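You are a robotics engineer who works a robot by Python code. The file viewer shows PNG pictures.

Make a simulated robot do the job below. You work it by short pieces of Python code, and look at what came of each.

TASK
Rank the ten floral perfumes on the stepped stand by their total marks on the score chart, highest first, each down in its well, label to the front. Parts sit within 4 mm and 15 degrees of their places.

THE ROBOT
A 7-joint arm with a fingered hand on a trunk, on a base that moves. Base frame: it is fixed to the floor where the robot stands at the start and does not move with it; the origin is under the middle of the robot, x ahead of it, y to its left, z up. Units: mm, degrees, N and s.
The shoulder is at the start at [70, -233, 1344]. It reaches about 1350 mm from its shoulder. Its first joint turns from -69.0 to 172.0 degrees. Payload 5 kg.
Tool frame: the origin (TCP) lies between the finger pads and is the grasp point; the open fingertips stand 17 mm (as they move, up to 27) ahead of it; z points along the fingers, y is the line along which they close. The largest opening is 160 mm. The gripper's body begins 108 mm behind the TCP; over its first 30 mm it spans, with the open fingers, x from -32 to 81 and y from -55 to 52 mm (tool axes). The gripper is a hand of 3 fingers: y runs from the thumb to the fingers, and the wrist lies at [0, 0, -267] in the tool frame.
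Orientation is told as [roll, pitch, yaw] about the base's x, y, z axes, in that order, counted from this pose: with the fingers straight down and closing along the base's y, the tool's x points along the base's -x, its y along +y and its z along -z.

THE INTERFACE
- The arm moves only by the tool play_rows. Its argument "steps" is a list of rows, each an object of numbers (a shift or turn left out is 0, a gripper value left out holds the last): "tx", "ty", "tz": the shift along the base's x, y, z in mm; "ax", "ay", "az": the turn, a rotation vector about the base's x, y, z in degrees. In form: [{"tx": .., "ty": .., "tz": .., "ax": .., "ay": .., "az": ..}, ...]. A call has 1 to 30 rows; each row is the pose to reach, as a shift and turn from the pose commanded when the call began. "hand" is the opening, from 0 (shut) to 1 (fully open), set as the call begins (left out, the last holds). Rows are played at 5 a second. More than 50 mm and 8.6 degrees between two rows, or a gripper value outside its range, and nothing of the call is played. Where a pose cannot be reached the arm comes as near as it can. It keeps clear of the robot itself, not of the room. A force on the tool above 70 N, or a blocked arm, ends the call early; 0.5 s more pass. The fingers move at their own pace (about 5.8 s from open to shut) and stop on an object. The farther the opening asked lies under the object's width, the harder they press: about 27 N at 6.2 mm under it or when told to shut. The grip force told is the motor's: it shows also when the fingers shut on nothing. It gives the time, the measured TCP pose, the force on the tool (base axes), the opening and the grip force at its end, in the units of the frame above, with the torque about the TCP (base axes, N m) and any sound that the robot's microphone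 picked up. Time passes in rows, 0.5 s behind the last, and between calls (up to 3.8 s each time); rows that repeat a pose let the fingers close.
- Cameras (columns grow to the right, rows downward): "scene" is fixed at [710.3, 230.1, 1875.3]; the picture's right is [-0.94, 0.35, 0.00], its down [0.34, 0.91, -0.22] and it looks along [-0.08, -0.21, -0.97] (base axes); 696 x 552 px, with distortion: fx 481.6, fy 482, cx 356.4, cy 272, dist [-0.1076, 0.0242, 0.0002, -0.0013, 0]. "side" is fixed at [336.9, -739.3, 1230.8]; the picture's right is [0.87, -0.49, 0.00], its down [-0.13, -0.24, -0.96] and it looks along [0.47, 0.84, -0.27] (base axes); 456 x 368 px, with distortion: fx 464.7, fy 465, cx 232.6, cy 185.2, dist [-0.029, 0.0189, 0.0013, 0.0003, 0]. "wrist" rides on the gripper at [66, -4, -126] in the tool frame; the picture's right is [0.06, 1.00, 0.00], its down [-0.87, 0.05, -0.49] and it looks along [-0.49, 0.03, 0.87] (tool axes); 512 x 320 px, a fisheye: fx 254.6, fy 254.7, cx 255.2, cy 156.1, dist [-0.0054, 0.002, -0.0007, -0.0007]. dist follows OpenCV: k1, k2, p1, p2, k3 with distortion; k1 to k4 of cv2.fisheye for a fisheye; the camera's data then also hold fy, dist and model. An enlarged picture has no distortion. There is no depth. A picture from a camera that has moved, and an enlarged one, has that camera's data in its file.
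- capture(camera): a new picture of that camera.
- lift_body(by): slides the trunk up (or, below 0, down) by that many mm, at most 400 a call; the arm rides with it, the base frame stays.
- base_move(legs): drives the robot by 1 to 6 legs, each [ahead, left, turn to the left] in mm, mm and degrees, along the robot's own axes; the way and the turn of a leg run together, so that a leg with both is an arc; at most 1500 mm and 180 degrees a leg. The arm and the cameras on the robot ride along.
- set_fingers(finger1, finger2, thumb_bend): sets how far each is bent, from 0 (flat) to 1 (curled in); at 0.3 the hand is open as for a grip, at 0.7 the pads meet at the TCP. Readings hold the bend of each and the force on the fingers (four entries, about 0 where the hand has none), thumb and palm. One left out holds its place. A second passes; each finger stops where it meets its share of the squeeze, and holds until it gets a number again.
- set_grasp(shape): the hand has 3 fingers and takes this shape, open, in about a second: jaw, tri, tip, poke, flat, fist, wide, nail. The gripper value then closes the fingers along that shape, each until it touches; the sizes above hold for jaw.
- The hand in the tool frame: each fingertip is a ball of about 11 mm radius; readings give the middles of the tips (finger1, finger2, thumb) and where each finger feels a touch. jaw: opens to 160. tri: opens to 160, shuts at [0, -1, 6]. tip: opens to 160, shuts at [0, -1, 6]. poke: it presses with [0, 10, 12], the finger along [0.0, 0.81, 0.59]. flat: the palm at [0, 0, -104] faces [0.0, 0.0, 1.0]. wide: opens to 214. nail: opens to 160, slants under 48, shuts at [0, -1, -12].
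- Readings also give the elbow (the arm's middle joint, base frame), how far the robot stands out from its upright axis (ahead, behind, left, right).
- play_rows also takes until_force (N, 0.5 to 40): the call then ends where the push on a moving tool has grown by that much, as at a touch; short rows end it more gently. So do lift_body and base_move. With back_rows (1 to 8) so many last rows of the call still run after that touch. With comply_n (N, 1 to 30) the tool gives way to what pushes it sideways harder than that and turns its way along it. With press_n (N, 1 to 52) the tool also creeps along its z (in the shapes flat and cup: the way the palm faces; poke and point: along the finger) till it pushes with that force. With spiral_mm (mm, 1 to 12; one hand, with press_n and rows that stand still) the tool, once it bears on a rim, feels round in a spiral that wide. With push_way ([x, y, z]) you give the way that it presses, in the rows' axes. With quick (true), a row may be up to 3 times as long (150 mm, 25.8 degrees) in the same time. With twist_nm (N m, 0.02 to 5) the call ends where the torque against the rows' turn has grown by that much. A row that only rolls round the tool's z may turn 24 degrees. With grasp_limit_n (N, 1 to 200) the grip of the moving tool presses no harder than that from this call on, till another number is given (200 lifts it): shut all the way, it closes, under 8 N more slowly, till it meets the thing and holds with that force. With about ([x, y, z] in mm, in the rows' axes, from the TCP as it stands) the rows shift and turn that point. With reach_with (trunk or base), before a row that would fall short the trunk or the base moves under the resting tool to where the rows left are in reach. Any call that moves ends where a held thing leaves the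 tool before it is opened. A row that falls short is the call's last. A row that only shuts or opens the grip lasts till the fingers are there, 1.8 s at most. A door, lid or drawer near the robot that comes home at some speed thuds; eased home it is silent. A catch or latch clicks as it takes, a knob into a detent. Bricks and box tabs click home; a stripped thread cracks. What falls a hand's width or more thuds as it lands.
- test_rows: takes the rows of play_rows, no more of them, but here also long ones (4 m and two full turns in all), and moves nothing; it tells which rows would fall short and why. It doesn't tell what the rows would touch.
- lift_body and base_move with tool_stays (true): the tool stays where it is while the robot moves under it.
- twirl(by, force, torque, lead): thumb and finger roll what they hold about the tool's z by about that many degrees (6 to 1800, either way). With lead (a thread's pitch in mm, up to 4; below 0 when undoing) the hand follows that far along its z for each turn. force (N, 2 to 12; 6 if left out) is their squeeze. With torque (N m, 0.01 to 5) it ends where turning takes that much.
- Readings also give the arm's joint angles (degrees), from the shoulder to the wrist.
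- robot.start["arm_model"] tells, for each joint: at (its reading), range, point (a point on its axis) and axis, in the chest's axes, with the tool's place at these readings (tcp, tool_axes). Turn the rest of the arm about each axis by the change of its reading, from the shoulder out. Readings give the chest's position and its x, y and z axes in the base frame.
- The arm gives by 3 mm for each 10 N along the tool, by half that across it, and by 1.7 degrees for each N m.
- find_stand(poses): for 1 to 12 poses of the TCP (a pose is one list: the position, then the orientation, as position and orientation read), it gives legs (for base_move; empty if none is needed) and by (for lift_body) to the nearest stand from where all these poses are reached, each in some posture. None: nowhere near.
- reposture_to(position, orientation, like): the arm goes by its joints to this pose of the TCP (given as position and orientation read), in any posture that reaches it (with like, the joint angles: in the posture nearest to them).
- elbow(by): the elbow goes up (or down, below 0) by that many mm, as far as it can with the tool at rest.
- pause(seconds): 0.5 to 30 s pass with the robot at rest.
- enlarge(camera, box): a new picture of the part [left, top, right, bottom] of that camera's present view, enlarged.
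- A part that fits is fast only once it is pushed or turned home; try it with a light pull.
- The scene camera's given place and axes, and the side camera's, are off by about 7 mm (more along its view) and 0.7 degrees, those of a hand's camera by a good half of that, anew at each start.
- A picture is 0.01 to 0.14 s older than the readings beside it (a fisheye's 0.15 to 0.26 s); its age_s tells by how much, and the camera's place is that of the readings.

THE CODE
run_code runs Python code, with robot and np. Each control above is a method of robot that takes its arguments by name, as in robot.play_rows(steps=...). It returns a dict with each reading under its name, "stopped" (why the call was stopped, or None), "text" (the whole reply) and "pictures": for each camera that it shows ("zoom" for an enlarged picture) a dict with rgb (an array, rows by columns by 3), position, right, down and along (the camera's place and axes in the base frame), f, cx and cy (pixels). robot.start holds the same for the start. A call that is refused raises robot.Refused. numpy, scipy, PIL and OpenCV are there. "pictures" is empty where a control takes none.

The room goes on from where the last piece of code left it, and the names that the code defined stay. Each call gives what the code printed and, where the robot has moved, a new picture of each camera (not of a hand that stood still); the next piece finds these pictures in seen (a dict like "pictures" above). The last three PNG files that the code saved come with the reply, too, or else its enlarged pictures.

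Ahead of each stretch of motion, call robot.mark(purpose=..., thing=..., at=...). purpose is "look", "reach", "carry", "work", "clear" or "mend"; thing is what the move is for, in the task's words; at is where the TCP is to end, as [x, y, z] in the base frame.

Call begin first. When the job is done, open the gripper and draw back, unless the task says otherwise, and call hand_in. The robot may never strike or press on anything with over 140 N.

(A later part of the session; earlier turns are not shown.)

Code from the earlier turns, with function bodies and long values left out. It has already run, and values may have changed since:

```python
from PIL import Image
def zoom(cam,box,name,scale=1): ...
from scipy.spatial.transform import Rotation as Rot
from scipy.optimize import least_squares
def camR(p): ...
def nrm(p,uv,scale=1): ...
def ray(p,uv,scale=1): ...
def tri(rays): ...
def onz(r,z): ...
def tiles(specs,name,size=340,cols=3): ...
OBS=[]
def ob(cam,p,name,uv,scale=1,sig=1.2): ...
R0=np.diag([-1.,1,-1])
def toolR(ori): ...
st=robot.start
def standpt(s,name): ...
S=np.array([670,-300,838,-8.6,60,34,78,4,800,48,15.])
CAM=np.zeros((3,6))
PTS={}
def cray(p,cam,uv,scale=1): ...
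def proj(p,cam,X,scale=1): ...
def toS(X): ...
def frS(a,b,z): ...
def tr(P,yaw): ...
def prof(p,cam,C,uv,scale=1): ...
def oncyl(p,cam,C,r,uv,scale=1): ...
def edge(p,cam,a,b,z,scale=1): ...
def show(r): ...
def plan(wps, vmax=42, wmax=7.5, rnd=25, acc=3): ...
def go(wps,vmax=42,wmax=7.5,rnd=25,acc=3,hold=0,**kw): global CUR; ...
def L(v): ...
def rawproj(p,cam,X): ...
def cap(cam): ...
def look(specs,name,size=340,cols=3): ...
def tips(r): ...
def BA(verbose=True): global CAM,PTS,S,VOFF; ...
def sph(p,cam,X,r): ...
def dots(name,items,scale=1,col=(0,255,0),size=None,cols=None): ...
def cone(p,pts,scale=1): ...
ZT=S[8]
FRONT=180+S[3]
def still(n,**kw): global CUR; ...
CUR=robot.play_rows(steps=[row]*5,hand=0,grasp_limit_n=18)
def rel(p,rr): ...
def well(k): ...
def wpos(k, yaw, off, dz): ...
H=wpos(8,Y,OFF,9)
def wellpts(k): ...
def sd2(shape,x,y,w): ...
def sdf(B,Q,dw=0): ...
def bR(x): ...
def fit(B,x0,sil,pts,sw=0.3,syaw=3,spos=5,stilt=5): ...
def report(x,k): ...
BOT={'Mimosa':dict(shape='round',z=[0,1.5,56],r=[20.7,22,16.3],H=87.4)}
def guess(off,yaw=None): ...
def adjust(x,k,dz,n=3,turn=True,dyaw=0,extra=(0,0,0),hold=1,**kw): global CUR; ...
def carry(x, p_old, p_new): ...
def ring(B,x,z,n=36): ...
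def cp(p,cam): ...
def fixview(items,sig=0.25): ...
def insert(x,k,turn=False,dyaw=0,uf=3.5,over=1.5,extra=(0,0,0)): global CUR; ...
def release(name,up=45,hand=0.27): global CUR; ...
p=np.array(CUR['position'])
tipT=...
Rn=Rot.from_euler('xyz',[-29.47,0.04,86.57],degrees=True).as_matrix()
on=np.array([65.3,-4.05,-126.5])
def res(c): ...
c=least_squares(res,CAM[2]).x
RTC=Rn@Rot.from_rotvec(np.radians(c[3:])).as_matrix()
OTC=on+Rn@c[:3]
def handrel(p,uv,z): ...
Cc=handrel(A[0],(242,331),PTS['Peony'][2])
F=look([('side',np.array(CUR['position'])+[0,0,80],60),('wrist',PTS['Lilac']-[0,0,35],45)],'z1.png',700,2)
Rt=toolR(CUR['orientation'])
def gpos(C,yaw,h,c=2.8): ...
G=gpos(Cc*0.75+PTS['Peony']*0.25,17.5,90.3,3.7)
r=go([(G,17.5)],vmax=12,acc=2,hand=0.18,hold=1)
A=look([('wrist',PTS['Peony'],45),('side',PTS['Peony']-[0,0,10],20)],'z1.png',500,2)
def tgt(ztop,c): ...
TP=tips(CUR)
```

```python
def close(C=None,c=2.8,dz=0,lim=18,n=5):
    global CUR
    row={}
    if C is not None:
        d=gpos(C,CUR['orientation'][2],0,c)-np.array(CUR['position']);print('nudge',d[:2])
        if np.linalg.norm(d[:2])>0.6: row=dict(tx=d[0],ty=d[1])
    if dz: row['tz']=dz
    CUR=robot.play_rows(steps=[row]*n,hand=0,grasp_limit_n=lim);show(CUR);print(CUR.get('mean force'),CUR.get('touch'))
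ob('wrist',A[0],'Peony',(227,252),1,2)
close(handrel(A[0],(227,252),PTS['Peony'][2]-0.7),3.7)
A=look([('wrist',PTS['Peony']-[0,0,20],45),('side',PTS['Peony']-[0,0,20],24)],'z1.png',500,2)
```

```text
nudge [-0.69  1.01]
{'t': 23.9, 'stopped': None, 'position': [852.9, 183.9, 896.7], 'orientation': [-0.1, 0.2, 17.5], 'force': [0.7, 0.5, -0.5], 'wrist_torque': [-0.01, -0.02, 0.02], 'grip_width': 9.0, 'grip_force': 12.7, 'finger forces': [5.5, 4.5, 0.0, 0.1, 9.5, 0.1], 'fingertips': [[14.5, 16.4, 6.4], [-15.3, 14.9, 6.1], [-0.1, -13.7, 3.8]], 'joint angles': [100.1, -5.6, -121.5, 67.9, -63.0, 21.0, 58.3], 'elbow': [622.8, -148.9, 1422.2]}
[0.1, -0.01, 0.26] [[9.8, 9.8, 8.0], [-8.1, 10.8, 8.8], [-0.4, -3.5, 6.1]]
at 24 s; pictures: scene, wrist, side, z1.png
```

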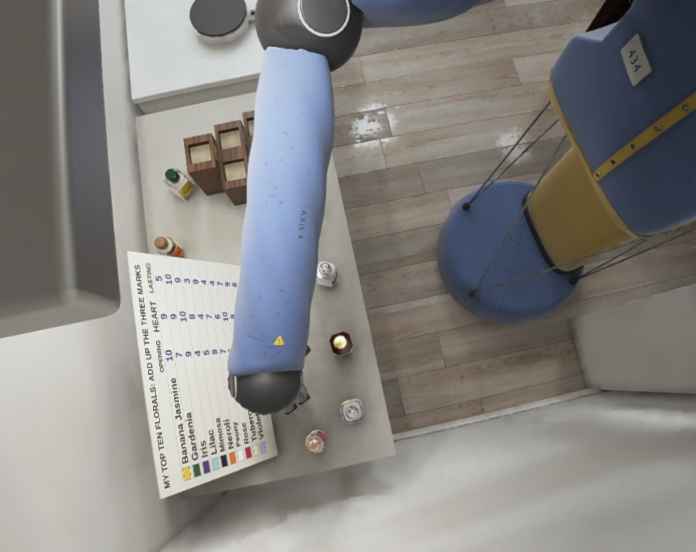

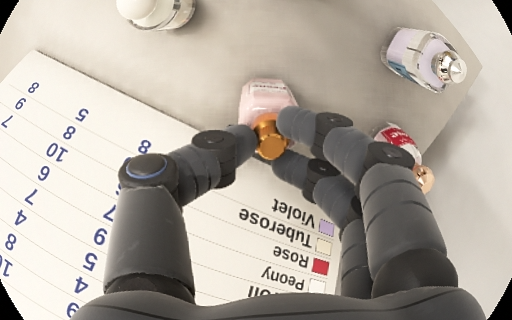

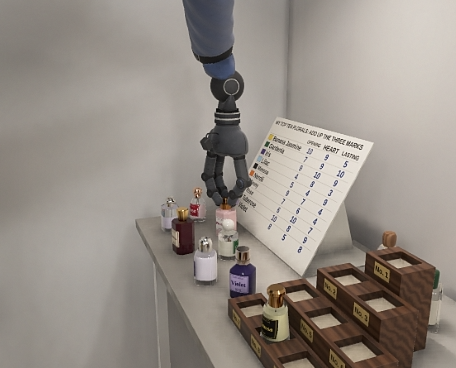

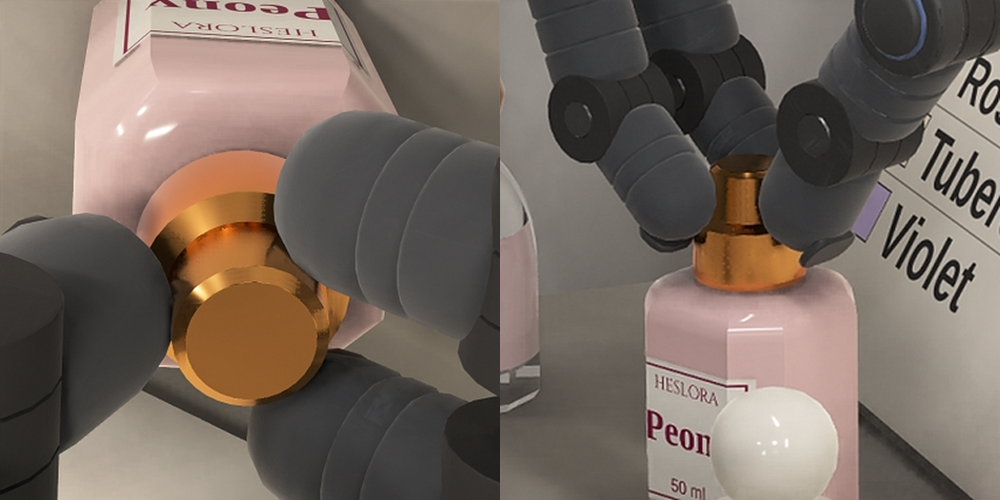

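```python
OFF=np.array([0,5,96.]);Y=-9.3
robot.mark(purpose='carry',thing='Peony perfume',at=L(wpos(9,Y,OFF,-S[10])))
g0=tiles([('wrist',(268,125),55)],'z2.png',500,1)[0]
CUR=robot.play_rows(steps=[dict(tz=2),dict(tz=4)]+[dict(tz=6)]*7);show(CUR);print(CUR.get('mean force'),CUR.get('touch'))
g1=tiles([('wrist',(268,125),55)],'z3.png',500,1)[0]
im=Image.new('RGB',(1000,500));im.paste(Image.open('z2.png'),(0,0));im.paste(Image.open('z3.png'),(500,0));im.save('z1.png')
import os;os.remove('z2.png');os.remove('z3.png')
```

```text
{'t': 25.8, 'stopped': None, 'position': [852.8, 185.7, 901.2], 'orientation': [-0.1, 0.2, 17.5], 'force': [0.2, -0.6, -1.6], 'wrist_torque': [-0.01, -0.05, 0.0], 'grip_width': 7.8, 'grip_force': 18.3, 'finger forces': [9.5, 7.3, 0.1, 0.0, 14.2, 0.0], 'fingertips': [[14.5, 16.4, 6.4], [-15.7, 13.6, 5.6], [0.0, -12.7, 4.6]], 'joint angles': [100.5, -5.5, -121.3, 68.2, -63.2, 21.1, 58.4], 'elbow': [620.5, -148.2, 1425.3]}
[-0.16, 0.1, -1.9] [[8.4, 10.7, 7.9], [-7.9, 10.9, 10.9], [0.5, -4.0, 6.8]]
at 26 s; pictures: scene, wrist, side, z1.png
```

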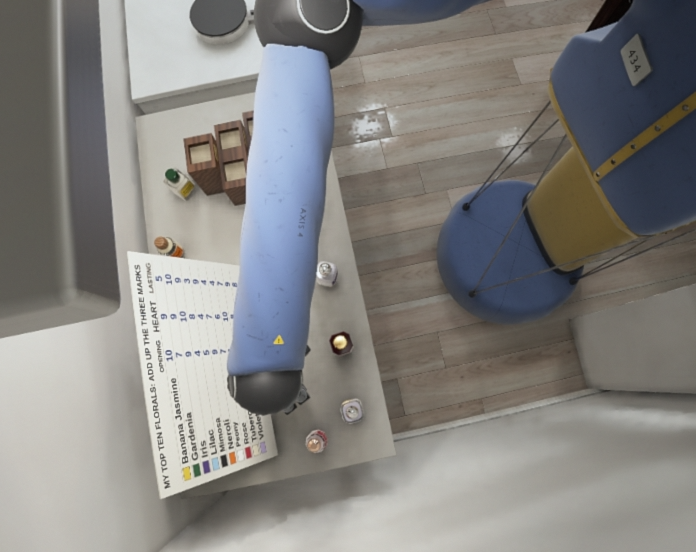

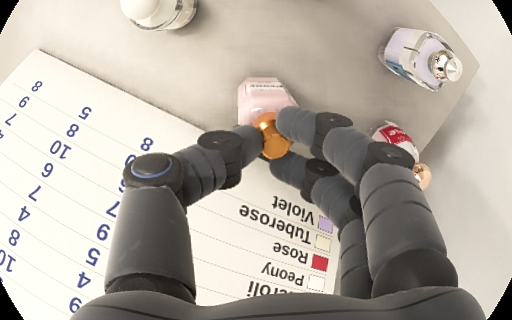

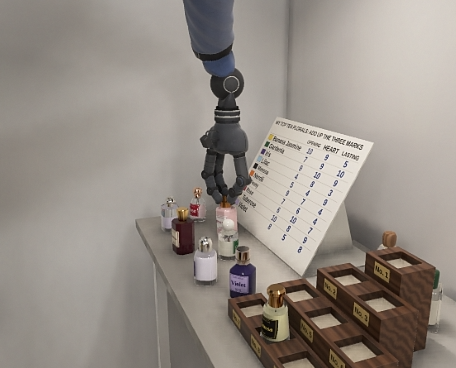

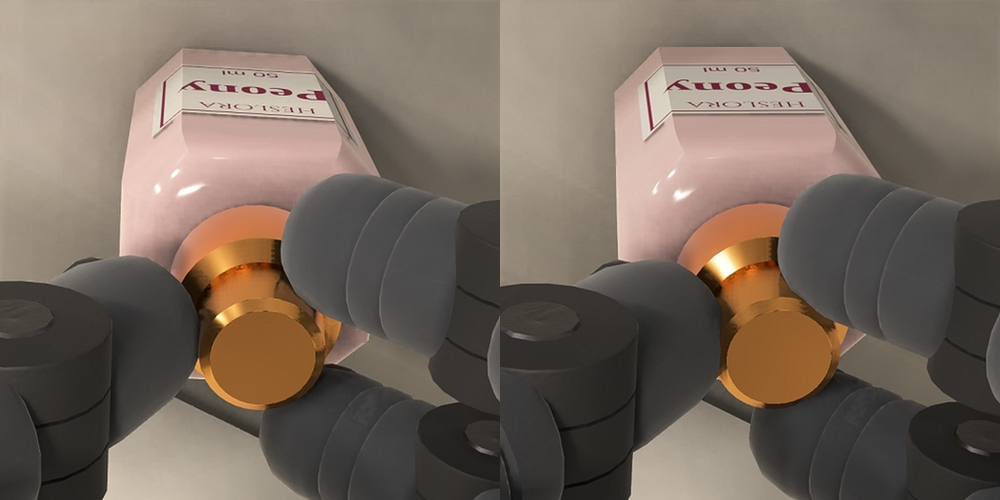

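```python
old=Image.open('z1.png').crop((500,0,1000,500))
CUR=robot.pause(seconds=2);show(CUR);print(CUR.get('mean force'),CUR.get('touch'))
g1=tiles([('wrist',(268,125),55)],'z1.png',500,1)[0]
im=Image.new('RGB',(1000,500));im.paste(old,(0,0));im.paste(Image.open('z1.png'),(500,0));im.save('z1.png')
A=look([('side',PTS['Peony']-[0,0,35],30)],'z2.png',500,1)
```

```text
{'t': 27.8, 'stopped': None, 'position': [852.8, 185.7, 901.2], 'orientation': [-0.1, 0.2, 17.5], 'force': [-0.5, -0.1, -1.7], 'wrist_torque': [0.01, 0.02, 0.01], 'grip_width': 7.8, 'grip_force': 17.9, 'finger forces': [9.7, 7.2, 0.1, 0.1, 14.5, 0.0], 'fingertips': [[14.5, 16.4, 6.4], [-15.7, 13.6, 5.6], [0.0, -12.7, 4.6]], 'joint angles': [100.5, -5.5, -121.3, 68.2, -63.2, 21.1, 58.4], 'elbow': [620.5, -148.2, 1425.3]}
[0.25, -0.09, -1.98] [[9.4, 10.1, 8.8], [-8.4, 10.9, 11.0], [0.2, -4.2, 6.5]]
at 28 s; pictures: scene, wrist, side, z1.png, z2.png
```

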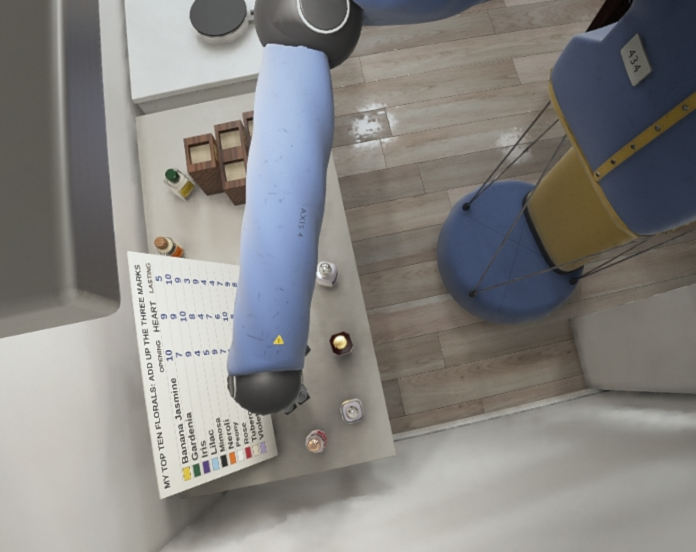

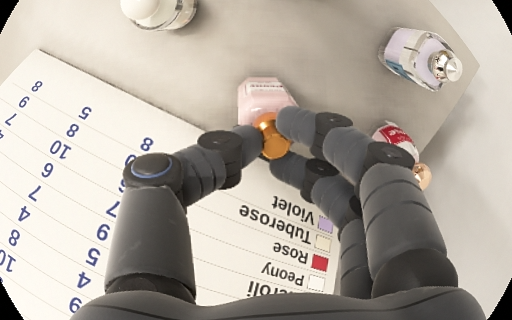

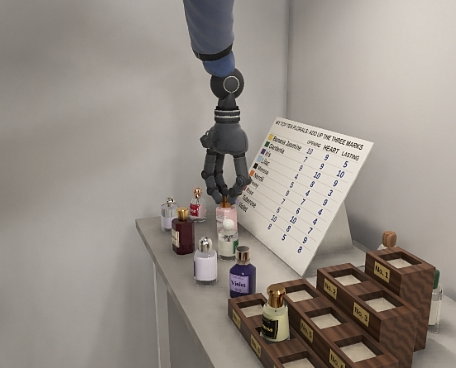

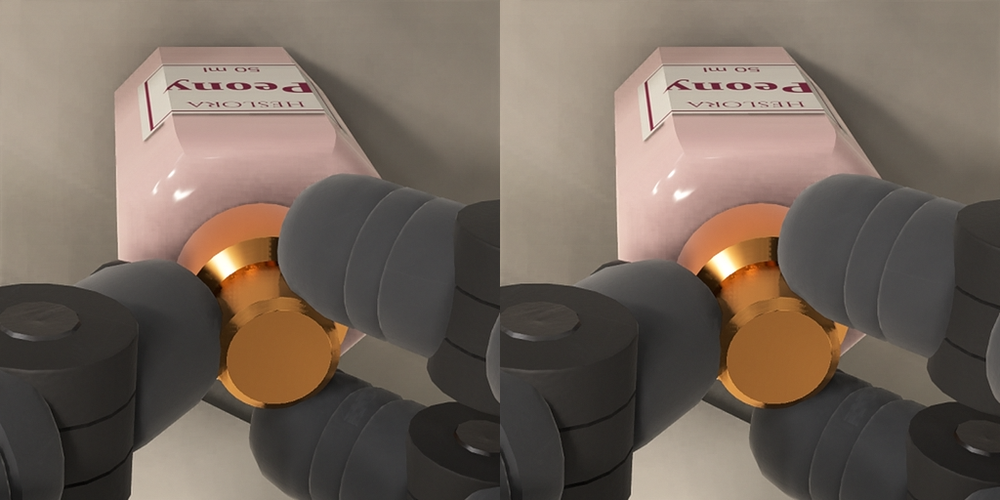

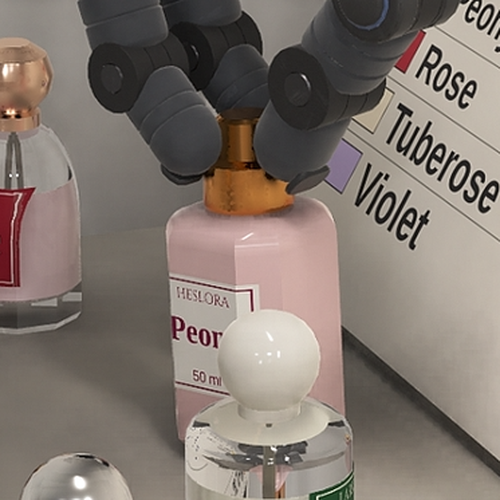

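```python
BOT['Peony']=dict(shape=('oct',9),z=[0,60,64,68],r=[22,22,21,18],H=96.6)
x=fit(BOT['Peony'],guess([0,3,96],200),[(A[0],[(167,245),(177,430),(334,235),(342,380)])],[(g1,(22,13,.5),(158,46)),(g1,(22,-13,.5),(286,47)),(g1,(13,22,.5),(115,87)),(g1,(0,0,96.6),(279,357))])
def inhand(x,p):
    o,R=cp(p,'wrist');return OTC+RTC@R.T@(x[:3]-o),RTC@R.T@bR(x)
def placeori(Rb):
    Rt=Rot.from_euler('z',FRONT,degrees=True).as_matrix()@Rb.T
    return Rot.from_matrix(Rt@R0.T).as_euler('xyz',degrees=True)
OFF,Rb=inhand(x,g1);O=placeori(Rb);print(OFF,O)
assert abs(O[0])<7 and abs(O[1])<7 and abs(O[2]+11)<6 and abs(OFF[2]-96)<4
H=wpos(9,O,OFF,14);p=np.array(CUR['position'])
r=go([(p+[-5,0,135],17.5),([H[0]+4,H[1]+12,1040],O),([H[0],H[1],H[2]+40],O),(H,O)],vmax=32,rnd=15,acc=4,hold=2)
print(r.get('mean force'),r.get('touch'))
def lookwell(k,up=25):
    return look([('wrist',well(k)+[0,0,55],58),('side',well(k)+[0,0,up],36)],'z1.png',700,2)
A=lookwell(9);dots('z1.png',[(a,a['cam'],wellpts(9)) for a in A])
```

```text
pose [850.48 183.95 811.62  -3.04  -1.35 199.64  -0.33] sd [0.23 0.2  1.05 0.21 0.24 0.5  0.11]
res mm [-0.03  0.67 -0.37 -0.17] [-0.06 -0.48 -0.04 -0.06 -0.31 -0.06 -0.04  0.26 -0.   -0.03 -0.09 -0.04]
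[ 1.9  -0.03 90.51] [  3.34   0.71 -10.83]
Traceback (most recent call last):
  File "code29", line 10, in <module>
    assert abs(O[0])<7 and abs(O[1])<7 and abs(O[2]+11)<6 and abs(OFF[2]-96)<4
           ^^^^^^^^^^^^^^^^^^^^^^^^^^^^^^^^^^^^^^^^^^^^^^^^^^^^^^^^^^^^^^^^^^^
AssertionError
at 28 s; pictures: none, as the robot has not moved
```

```python
BOT['Peony']['shape']=('oct',8.8)
x=fit(BOT['Peony'],guess([0,3,96],200),[(A[0],[(167,245),(177,430),(334,235),(342,380)])],[(g1,(22,13.2,.5),(158,46)),(g1,(22,-13.2,.5),(286,47)),(g1,(13.2,22,.5),(115,87)),(g1,(0,0,96.6),(279,357)),(A[0],(0,0,69.5),(250,201))])
OFF,Rb=inhand(x,g1);O=placeori(Rb);print(OFF,O)
assert abs(O[0])<7 and abs(O[1])<7 and abs(O[2]+11)<6 and abs(OFF[2]-96)<4
H=wpos(9,O,OFF,14);p=np.array(CUR['position'])
r=go([(p+[-5,0,135],17.5),([H[0]+4,H[1]+12,1040],O),([H[0],H[1],H[2]+40],O),(H,O)],vmax=32,rnd=15,acc=4,hold=2)
print(r.get('mean force'),r.get('touch'))
def lookwell(k,up=25):
    return look([('wrist',well(k)+[0,0,55],58),('side',well(k)+[0,0,up],36)],'z1.png',700,2)
A=lookwell(9);dots('z1.png',[(a,a['cam'],wellpts(9)) for a in A])
```

```text
pose [851.07 184.6  807.17  -3.41  -0.71 200.62  -0.41] sd [0.19 0.2  0.25 0.19 0.21 0.51 0.13]
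res mm [ 0.28  0.38 -0.81 -0.33] [-0.06 -0.29 -0.03  0.17 -0.51 -0.05 -0.44  0.08 -0.11 -0.08 -0.37 -0.14 -0.11  0.08  0.05]
[ 1.11  0.41 94.95] [  3.51  -0.01 -11.83]
29 rows
{'t': 34.4, 'stopped': None, 'position': [677.6, -335.0, 944.6], 'orientation': [3.6, 0.1, -11.8], 'force': [0.8, -0.7, -2.3], 'wrist_torque': [0.01, 0.02, -0.04], 'grip_width': 6.6, 'grip_force': 17.9, 'finger forces': [9.6, 7.7, 0.1, 0.1, 14.9, 0.0], 'fingertips': [[14.9, 15.4, 6.5], [-15.7, 13.6, 5.6], [-0.2, -13.0, 4.7]], 'joint angles': [111.7, 52.8, -125.0, 115.3, -65.6, 5.3, 71.3], 'elbow': [413.8, -665.6, 1459.9]}
[-0.05, 0.37, -2.31] [[9.2, 9.8, 9.1], [-8.1, 10.8, 10.7], [0.2, -5.7, 7.3]]
at 35 s; pictures: scene, wrist, side, z1.png
```

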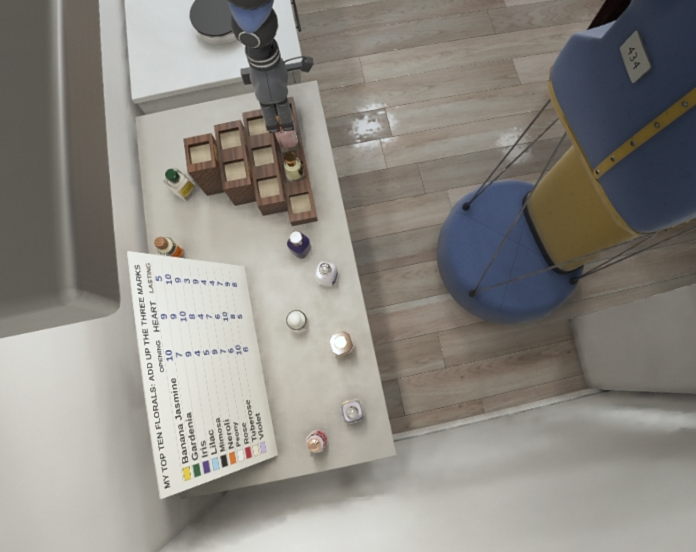

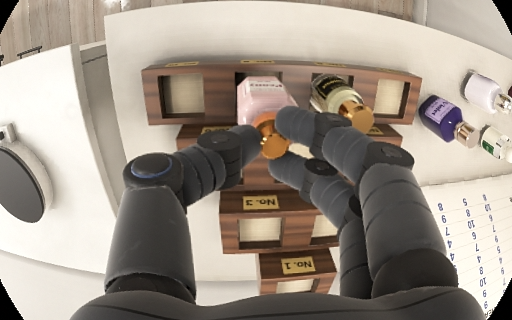

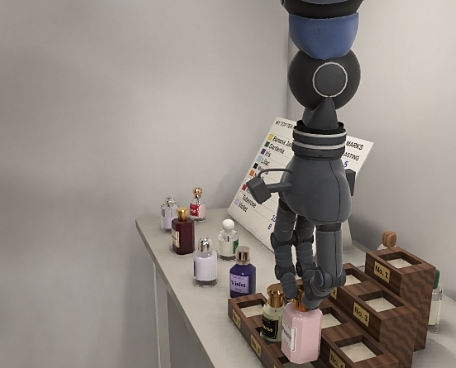

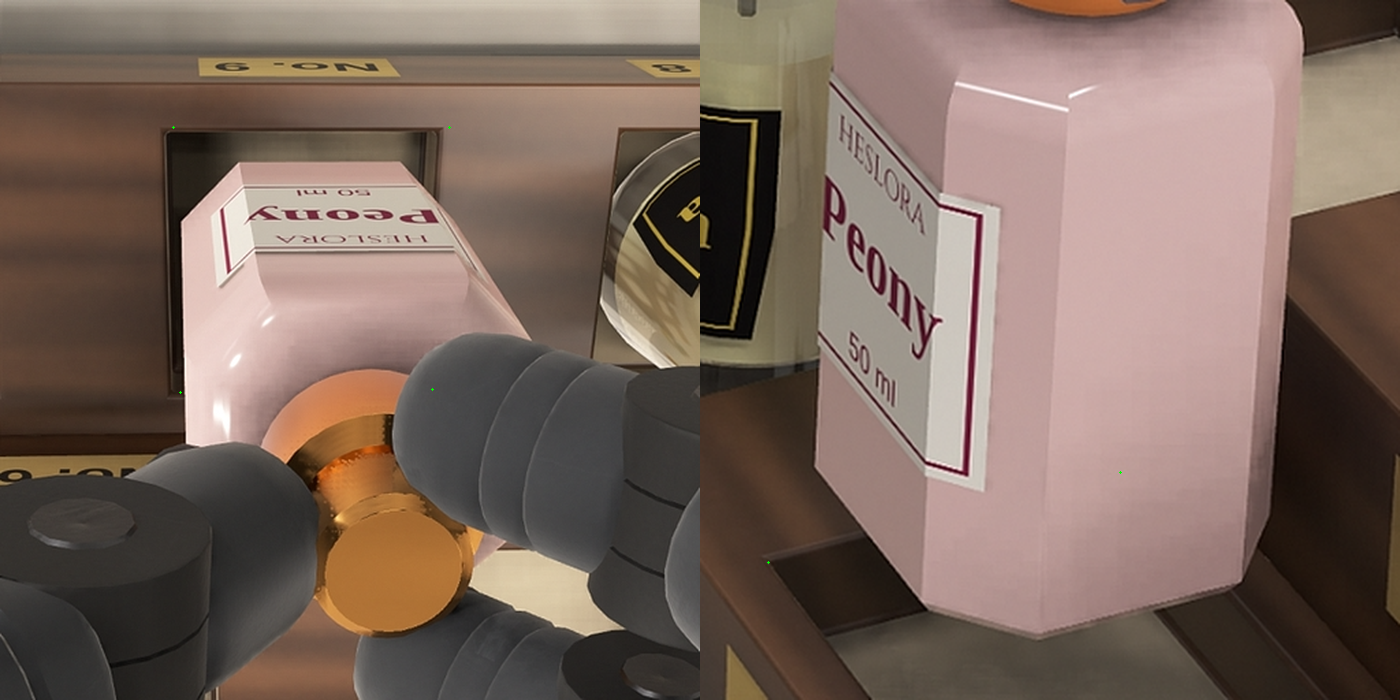

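```python
fixview([(A[0],'w9FR',(166,131)),(A[0],'w9FL',(440,131)),(A[0],'w9BR',(173,394)),(A[0],'w8FR',(620,131))])
x=fit(BOT['Peony'],guess(OFF),[(A[1],[(822,200),(1297,150),(1278,400)])],[(A[0],(22,13.2,.8),(241,162)),(A[0],(22,-13.2,.8),(405,163)),(A[0],(13.2,22,.8),(181,215)),(A[0],(0,0,96.6),(393,571)),(A[1],(22,-13.2,.8),(815,467)),(A[1],(22,13.2,.8),(922,602)),(A[1],(13.2,22,.8),(1041,633)),(A[1],(-13.2,22,.8),(1242,580))])
report(x,9)
assert np.linalg.norm((x[:3]-well(9))[:2])<5
pw=A[0];adjust(x,9,4,turn=np.hypot(x[3],x[4])>1,dyaw=FRONT-x[5],until_force=4)
A=lookwell(9,10);x1=carry(x,pw,A[0]);report(x1,9)
dots('z1.png',[(a,a['cam'],wellpts(9)) for a in A])
```

```text
view fix [ 0.82 -0.04 -0.82  0.04  0.14  0.03]
pose [ 676.85 -327.93  849.7     0.36    0.4   171.1    -0.08] sd [0.14 0.2  0.21 0.17 0.17 0.4  0.13]
res mm [ 0.4  -0.09 -0.31] [ 0.37 -0.3   0.07 -0.14 -0.32 -0.07 -0.26  0.36 -0.08 -0.11 -0.07 -0.07 -0.33  0.17 -0.09  0.18 -0.03  0.12 -0.12 -0.47 -0.59  0.15  0.27  0.42]
base rel. well (a,b,z): [-0.19  1.38 17.66] tilt [0.36 0.4 ] yaw err -0.16801949296581142
{'t': 35.7, 'stopped': None, 'position': [678.4, -337.2, 931.2], 'orientation': [3.5, 0.1, -11.7], 'force': [-0.7, -0.2, -2.5], 'wrist_torque': [-0.03, 0.01, 0.01], 'grip_width': 6.5, 'grip_force': 18.4, 'finger forces': [10.3, 8.9, 0.0, 0.0, 14.6, 0.0], 'fingertips': [[14.9, 15.4, 6.5], [-15.2, 13.2, 5.7], [-0.2, -13.0, 4.7]], 'joint angles': [110.4, 52.7, -125.1, 114.8, -64.9, 4.4, 70.9], 'elbow': [419.6, -662.2, 1450.3]}
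base rel. well (a,b,z): [-0.11 -1.18  3.31] tilt [0.21 0.46] yaw err -0.19738139350633332
at 36 s; pictures: scene, wrist, side, z1.png
```

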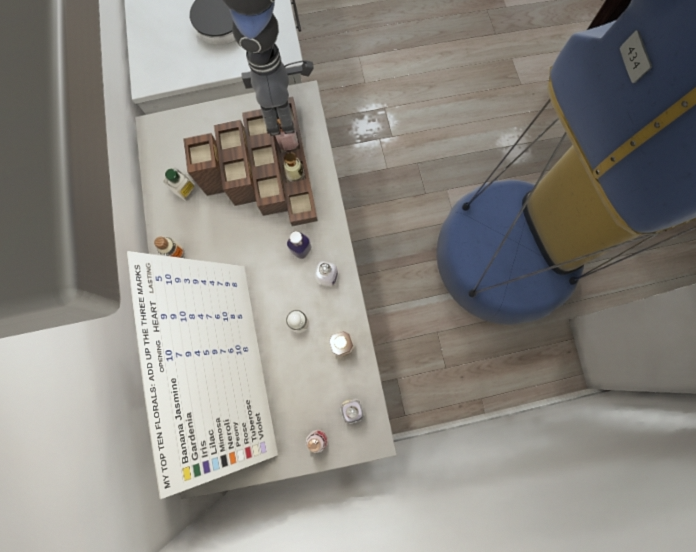

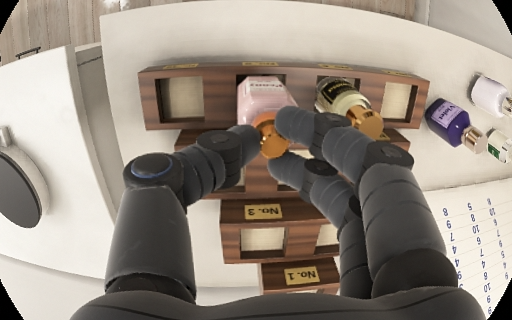

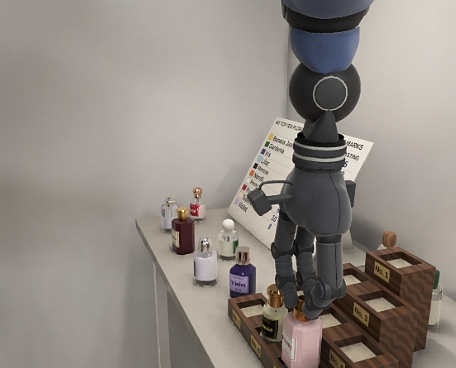

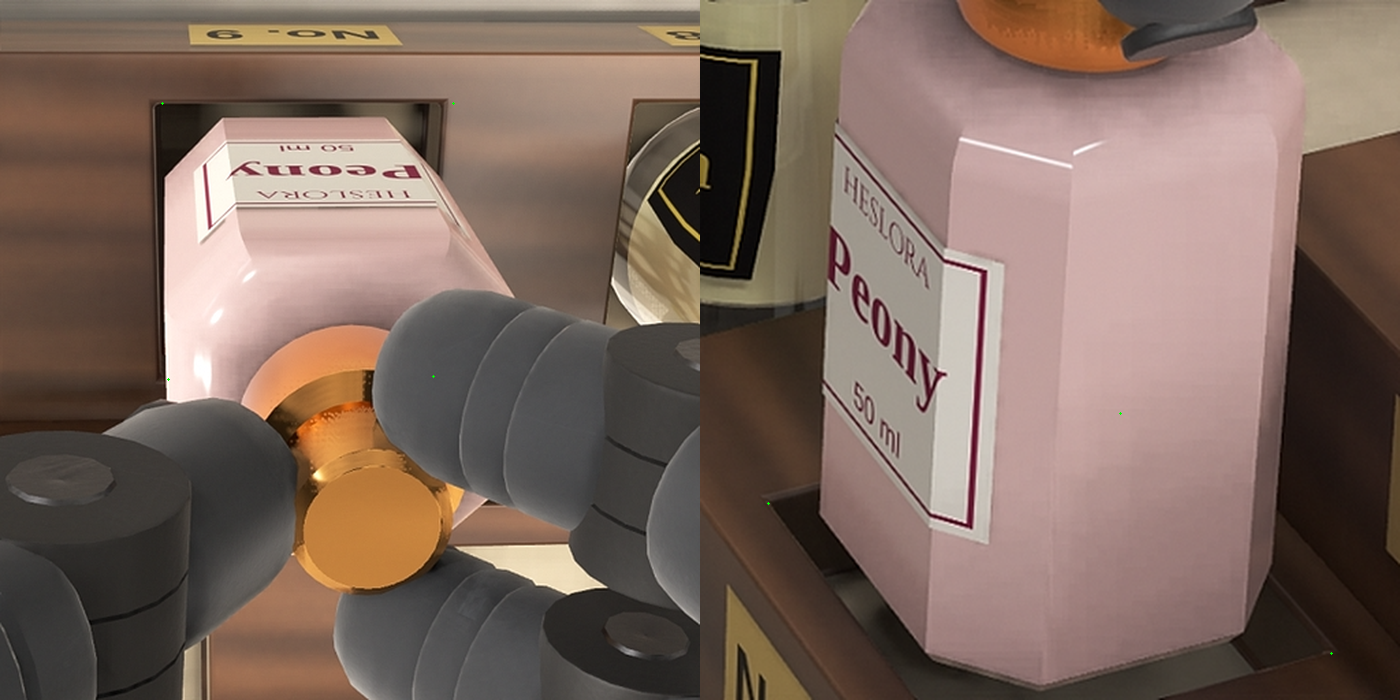

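```python
fixview([(A[0],'w9FR',(154,102)),(A[0],'w9FL',(443,102)),(A[0],'w9BR',(160,380)),(A[0],'w8FR',(634,102))])
x=carry(x,pw,A[0]);report(x,9);pw=A[0]
insert(x,9)
def check(k):
    global A
    A=look([('wrist',well(k)+[0,0,20],50),('side',well(k)+[0,0,25],40)],'z1.png',400,2)
    report(carry(x,pw,A[0]),k)
check(9)
```

```text
view fix [ 0.87  0.2  -0.27  0.    0.14  0.06]
base rel. well (a,b,z): [-0.08  0.28  3.76] tilt [0.36 0.44] yaw err -0.18121528278453525
{'t': 37.6, 'stopped': "stopped in row 7: the force on the tool changed by as much as was asked; the commanded pose now lies on the row's line, as far along as the tool got", 'position': [677.9, -336.8, 917.5], 'orientation': [3.6, 0.1, -11.7], 'force': [-0.9, 0.6, -1.5], 'wrist_torque': [0.02, 0.0, 0.01], 'grip_width': 6.5, 'grip_force': 17.7, 'finger forces': [11.5, 9.8, 0.1, 0.0, 15.0, 0.1], 'fingertips': [[14.9, 15.4, 6.5], [-15.0, 12.8, 4.4], [0.5, -14.4, 5.0]], 'joint angles': [109.7, 52.5, -126.1, 114.5, -63.6, 3.6, 70.7], 'elbow': [420.9, -660.2, 1446.6]}
base rel. well (a,b,z): [-0.22 -2.67 -9.27] tilt [0.26 0.36] yaw err -0.044502485703588945
at 38 s; pictures: scene, wrist, side, z1.png
```

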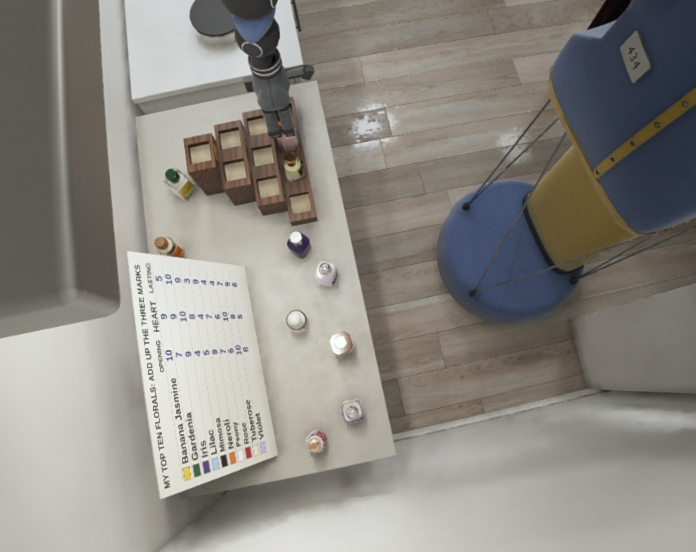

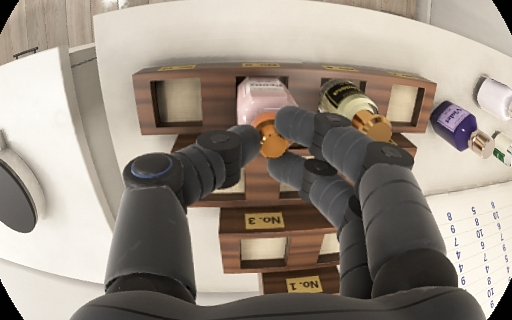

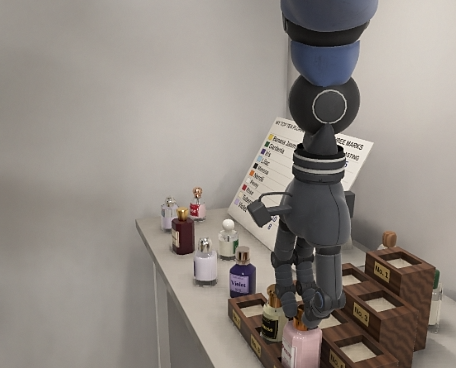

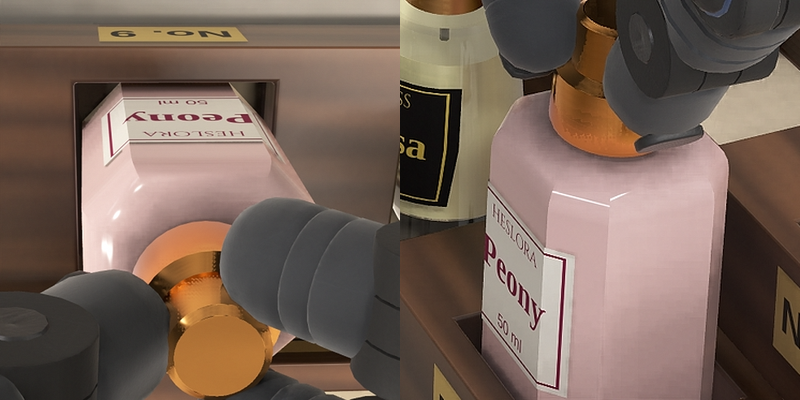

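```python
BA()
release('Peony',up=40,hand=0.2)
YG=-85
G=gpos(PTS['Lilac'],YG,77);p=np.array(CUR['position'])
robot.mark(purpose='reach',thing='Lilac perfume',at=L(G))
r=go([(p+[5,60,25],-18),(G+[-5,-40,85],YG+3),(G+[0,0,32],YG)],hold=2,hand=0.26)
def lookcap(n,up=10):
    return look([('wrist',PTS[n]-[0,0,20],52),('side',PTS[n]-[0,0,up],24)],'z1.png',500,2)
A=lookcap('Lilac');dots('z1.png',[(a,a['cam'],PTS['Lilac']) for a in A])
```

```text
CAM [[  0.88   1.98  10.08  -0.76  -0.37  -0.04]
 [ -0.36  -1.22  -8.76  -0.23   0.31   0.27]
 [ -6.66   0.15 -10.79  -0.01   0.18   0.03]] sd [0.36 0.36 0.44 0.11 0.09 0.1 ]
S [ 682.01 -291.24  832.21   -8.86   61.62   34.94   77.51    3.08  800.58   46.37   12.64]
sd [0.65 0.66 0.54 0.1  0.12 0.13 0.19 0.4  0.66 0.14 0.46]
GardeniaC [793.6   75.95 875.7 ]
IrisC [699.47  -0.35 881.33]
Lilac [748.25 292.84 891.83]
Mimosa [806.47 -13.97 887.92]
Neroli [1009.41 -175.73  900.71]
Peony [851.16 188.05 897.3 ]
Rose [840.35 325.75 892.29]
Tuberose [721.69 156.   901.06]
Violet [734.41 -83.52 893.51]
[[ 0.05  0.11 -0.06  0.01  0.01  0.06]
 [ 0.03  0.09 -0.   -0.01  0.    0.  ]
 [-0.92  0.29  0.21 -0.08 -0.04 -0.03]
 [ 0.4  -0.17  0.04  0.02  0.05  0.02]
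 [ 0.3   0.12 -0.01 -0.02  0.05  0.  ]]
rms 0.6608993738763325 [('scene', '1FL', array([ 1.28, -3.4 ])), ('scene', '2FL', array([ 3.16, -0.47]))]
{'t': 40.5, 'stopped': None, 'position': [677.6, -338.3, 956.6], 'orientation': [3.6, 0.1, -11.7], 'force': [-0.7, 0.2, -0.2], 'wrist_torque': [0.03, -0.01, -0.02], 'grip_width': 30.9, 'grip_force': 0.1, 'finger forces': [0.1, 0.0, 0.0, 0.0, 0.0, 0.1], 'fingertips': [[14.9, 27.0, 6.2], [-14.8, 26.1, 6.6], [0.0, -27.9, 4.9]], 'joint angles': [112.4, 53.3, -124.3, 115.4, -66.7, 6.1, 71.1], 'elbow': [410.0, -666.6, 1465.0]}
21 rows
{'t': 45.6, 'stopped': None, 'position': [744.9, 291.9, 913.7], 'orientation': [-0.2, -0.3, -84.8], 'force': [0.6, 0.8, -0.2], 'wrist_torque': [0.01, 0.02, 0.02], 'grip_width': 40.4, 'grip_force': 0.0, 'finger forces': [0.1, 0.0, 0.0, 0.1, 0.0, 0.1], 'fingertips': [[15.1, 31.9, 6.2], [-15.0, 31.8, 7.1], [-0.3, -32.8, 5.0]], 'joint angles': [97.7, -10.5, -110.8, 73.5, -70.9, 13.1, 169.6], 'elbow': [613.3, -94.5, 1405.6]}
at 46 s; pictures: scene, wrist, side, z1.png
```

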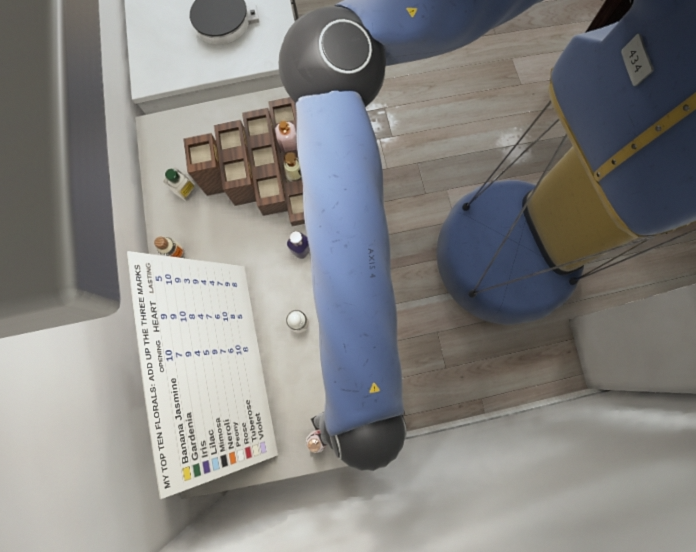

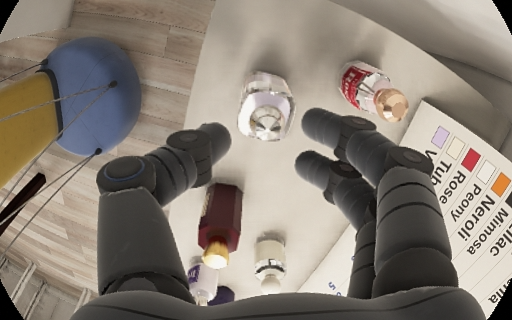

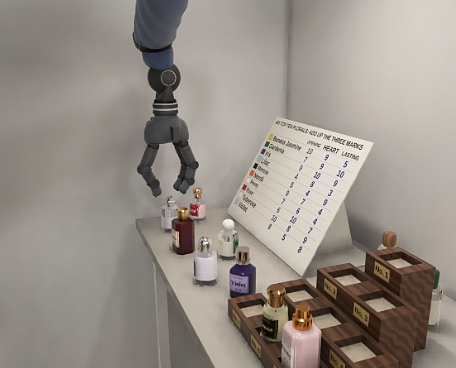

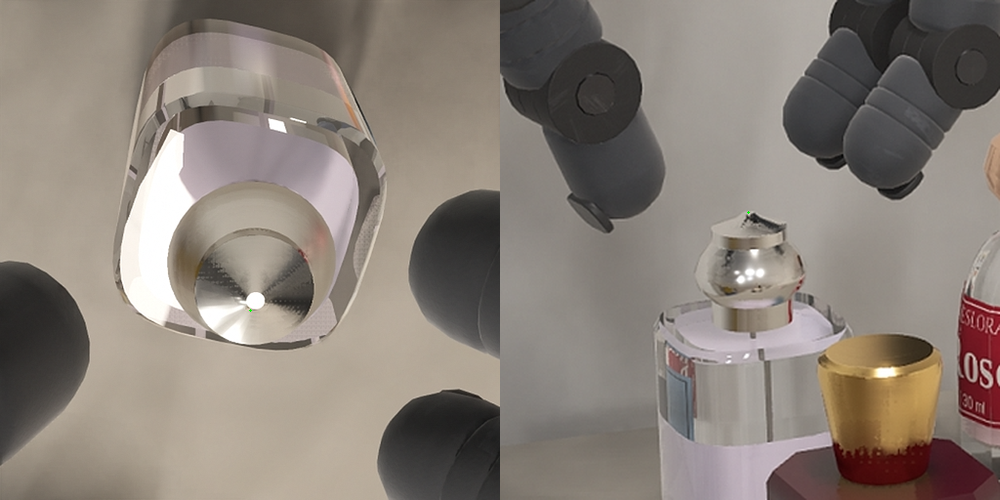

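```python
ZT=S[8];FRONT=180+S[3]
ob('wrist',A[0],'Lilac',(256,300),1,2)
Cc=handrel(A[0],(256,300),PTS['Lilac'][2]);print(Cc,PTS['Lilac'])
F=look([('wrist',PTS['Rose']-[0,0,30],42),('wrist',PTS['Tuberose'],24)],'z2.png',450,2)
for sh_ in [('sup',4),('sup',4.5),('sup',5)]:
    BOT['Lilac']=dict(shape=sh_,z=[0,1.5,60,63],r=[21,22,22,20],H=91.2)
    xl=fit(BOT['Lilac'],np.r_[PTS['Lilac'][:2],ZT,0,0,357.5],[(A[0],[(165,35),(200,19),(260,26),(320,52),(345,80),(387,175),(380,230),(355,305),(320,343),(280,349),(220,344),(160,326),(122,295),(113,250),(122,180),(143,80)]),(A[1],[(654,340),(660,490)])],[(A[0],(0,0,91.2),(256,300)),(A[1],(0,0,91.2),(749,213))])
G=gpos(Cc,YG,76.5,3.0)
r=go([(G,YG)],vmax=14,acc=2,hand=0.22,hold=1)
A=lookcap('Lilac');print(G,tgt(PTS['Lilac'][2],3.0))
```

```text
[747.22 293.33 891.83] [748.25 292.84 891.83]
pose [748.7  293.53 799.93  -0.51   0.22 355.49  -0.11] sd [0.19 0.22 0.19 0.21 0.17 0.71 0.09]
res mm [-0.42  0.16  0.97 -0.44 -0.36 -0.32  0.4   0.55 -0.14 -0.33  0.71  0.   -0.61 -0.    0.3  -0.11 -0.07  0.18] [ 0.03  0.22 -0.09  0.01 -0.01 -0.03]
pose [748.59 293.47 799.94  -0.55   0.3  355.26  -0.3 ] sd [0.2  0.23 0.19 0.21 0.17 0.64 0.1 ]
res mm [-0.63  0.16  1.23 -0.36 -0.49 -0.4   0.6   0.72 -0.36 -0.35  0.86  0.07 -0.85  0.06  0.32 -0.02 -0.13  0.08] [ 0.03  0.23 -0.1  -0.   -0.   -0.02]
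pose [748.52 293.41 799.93  -0.58   0.35 355.01  -0.43] sd [0.2  0.23 0.19 0.21 0.17 0.59 0.11]
res mm [-0.79  0.16  1.42 -0.27 -0.61 -0.49  0.73  0.87 -0.55 -0.38  0.97  0.14 -1.07  0.07  0.3   0.08 -0.19  0.  ] [ 0.03  0.24 -0.1   0.01 -0.01 -0.  ]
5 rows
{'t': 46.7, 'stopped': None, 'position': [745.6, 294.2, 884.8], 'orientation': [0.0, 0.1, -84.8], 'force': [0.8, 0.3, 0.5], 'wrist_torque': [-0.02, -0.02, -0.02], 'grip_width': 35.5, 'grip_force': 0.1, 'finger forces': [0.0, 0.0, 0.0, 0.0, 0.0, 0.0], 'fingertips': [[15.1, 28.4, 6.0], [-14.0, 28.1, 5.4], [-0.1, -29.1, 5.0]], 'joint angles': [95.5, -10.6, -111.5, 72.8, -69.8, 11.3, 169.3], 'elbow': [612.5, -92.4, 1382.4]}
[744.21 293.27 882.58] [255.78 314.69]
at 47 s; pictures: scene, wrist, side, z2.png, z1.png
```

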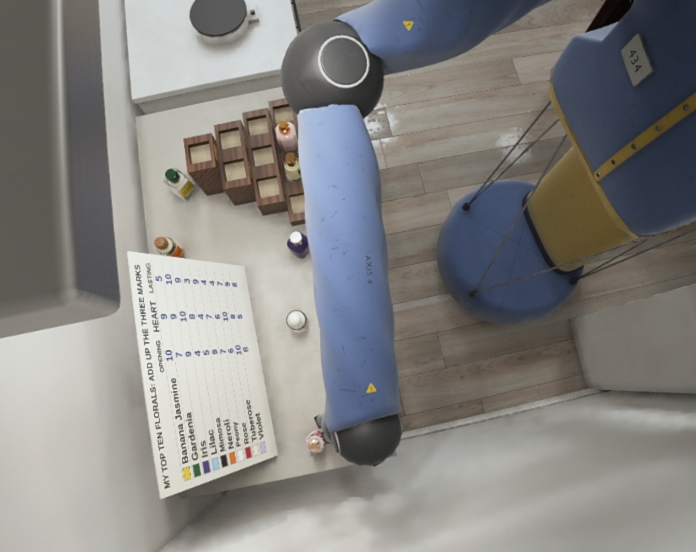

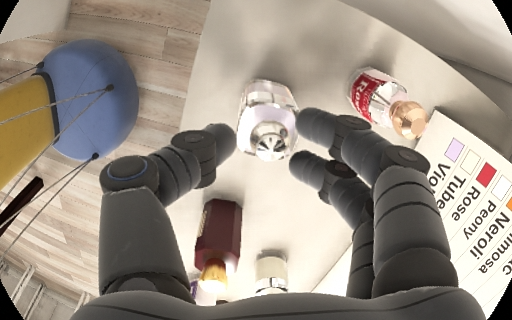

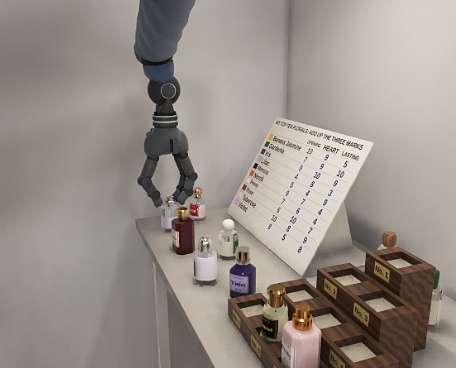

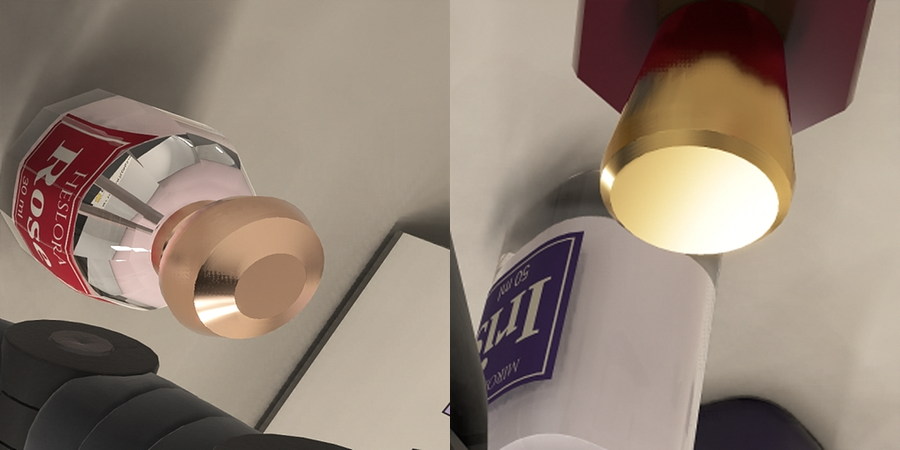

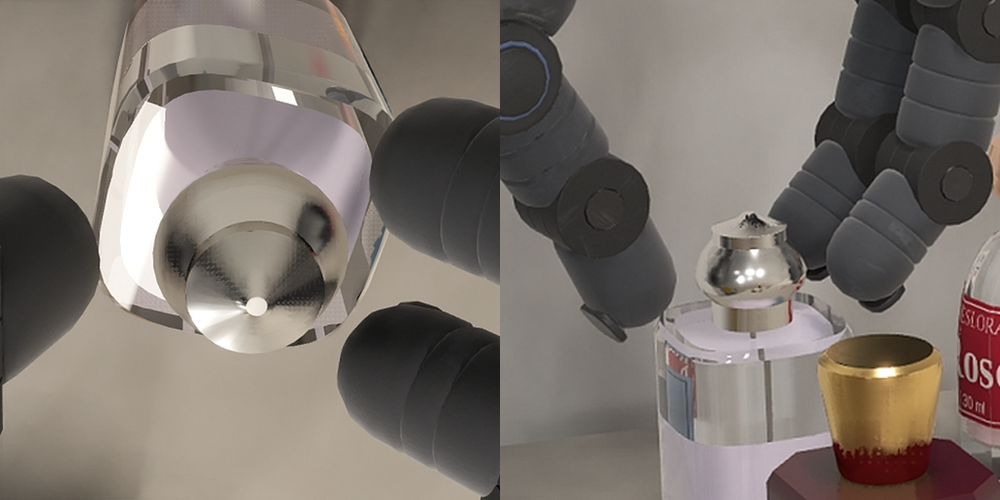

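```python
ob('wrist',F[0],'Rose',(271,286),1,2);ob('wrist',F[1],'Tuberose',(695,199),1,2);ob('wrist',F[0],'cBL',(403,232),1,2);ob('wrist',A[0],'Lilac',(257,306),1,2)
TP=tips(CUR);hs=[prof(A[1],'side',TP[2],(622,279))[1]-(TP[2][2]-ZT),prof(A[1],'side',TP[1],(871,259))[1]-(TP[1][2]-ZT)];print('seen minus read height',hs)
zr=CUR['position'][2]+np.mean(hs)*0.7
close(handrel(A[0],(257,306),PTS['Lilac'][2]-np.mean(hs)*0.7),3.0,dz=float(np.clip(G[2]-zr,-2,0)),lim=14,n=8)
A=look([('wrist',PTS['Lilac']-[0,0,35],55),('side',PTS['Lilac']-[0,0,40],26)],'z1.png',500,2)
```

```text
seen minus read height [np.float64(0.8843393019872963), np.float64(-0.8914012429613365)]
nudge [-0.08  1.24]
{'t': 48.5, 'stopped': None, 'position': [746.1, 295.7, 883.6], 'orientation': [0.0, 0.1, -84.8], 'force': [0.2, 0.0, 0.2], 'wrist_torque': [-0.03, -0.01, -0.04], 'grip_width': 18.6, 'grip_force': 10.1, 'finger forces': [3.3, 4.7, 0.0, 0.0, 7.8, 0.0], 'fingertips': [[14.8, 16.7, 6.5], [-15.1, 19.9, 5.9], [-0.4, -20.4, 3.5]], 'joint angles': [95.3, -10.8, -111.6, 72.5, -69.7, 11.3, 169.2], 'elbow': [611.8, -95.4, 1381.6]}
[-0.04, -0.12, -0.14] [[7.6, 12.4, 6.4], [-11.3, 13.0, 6.5], [0.3, -10.6, 5.8]]
at 49 s; pictures: scene, wrist, side, z1.png
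```

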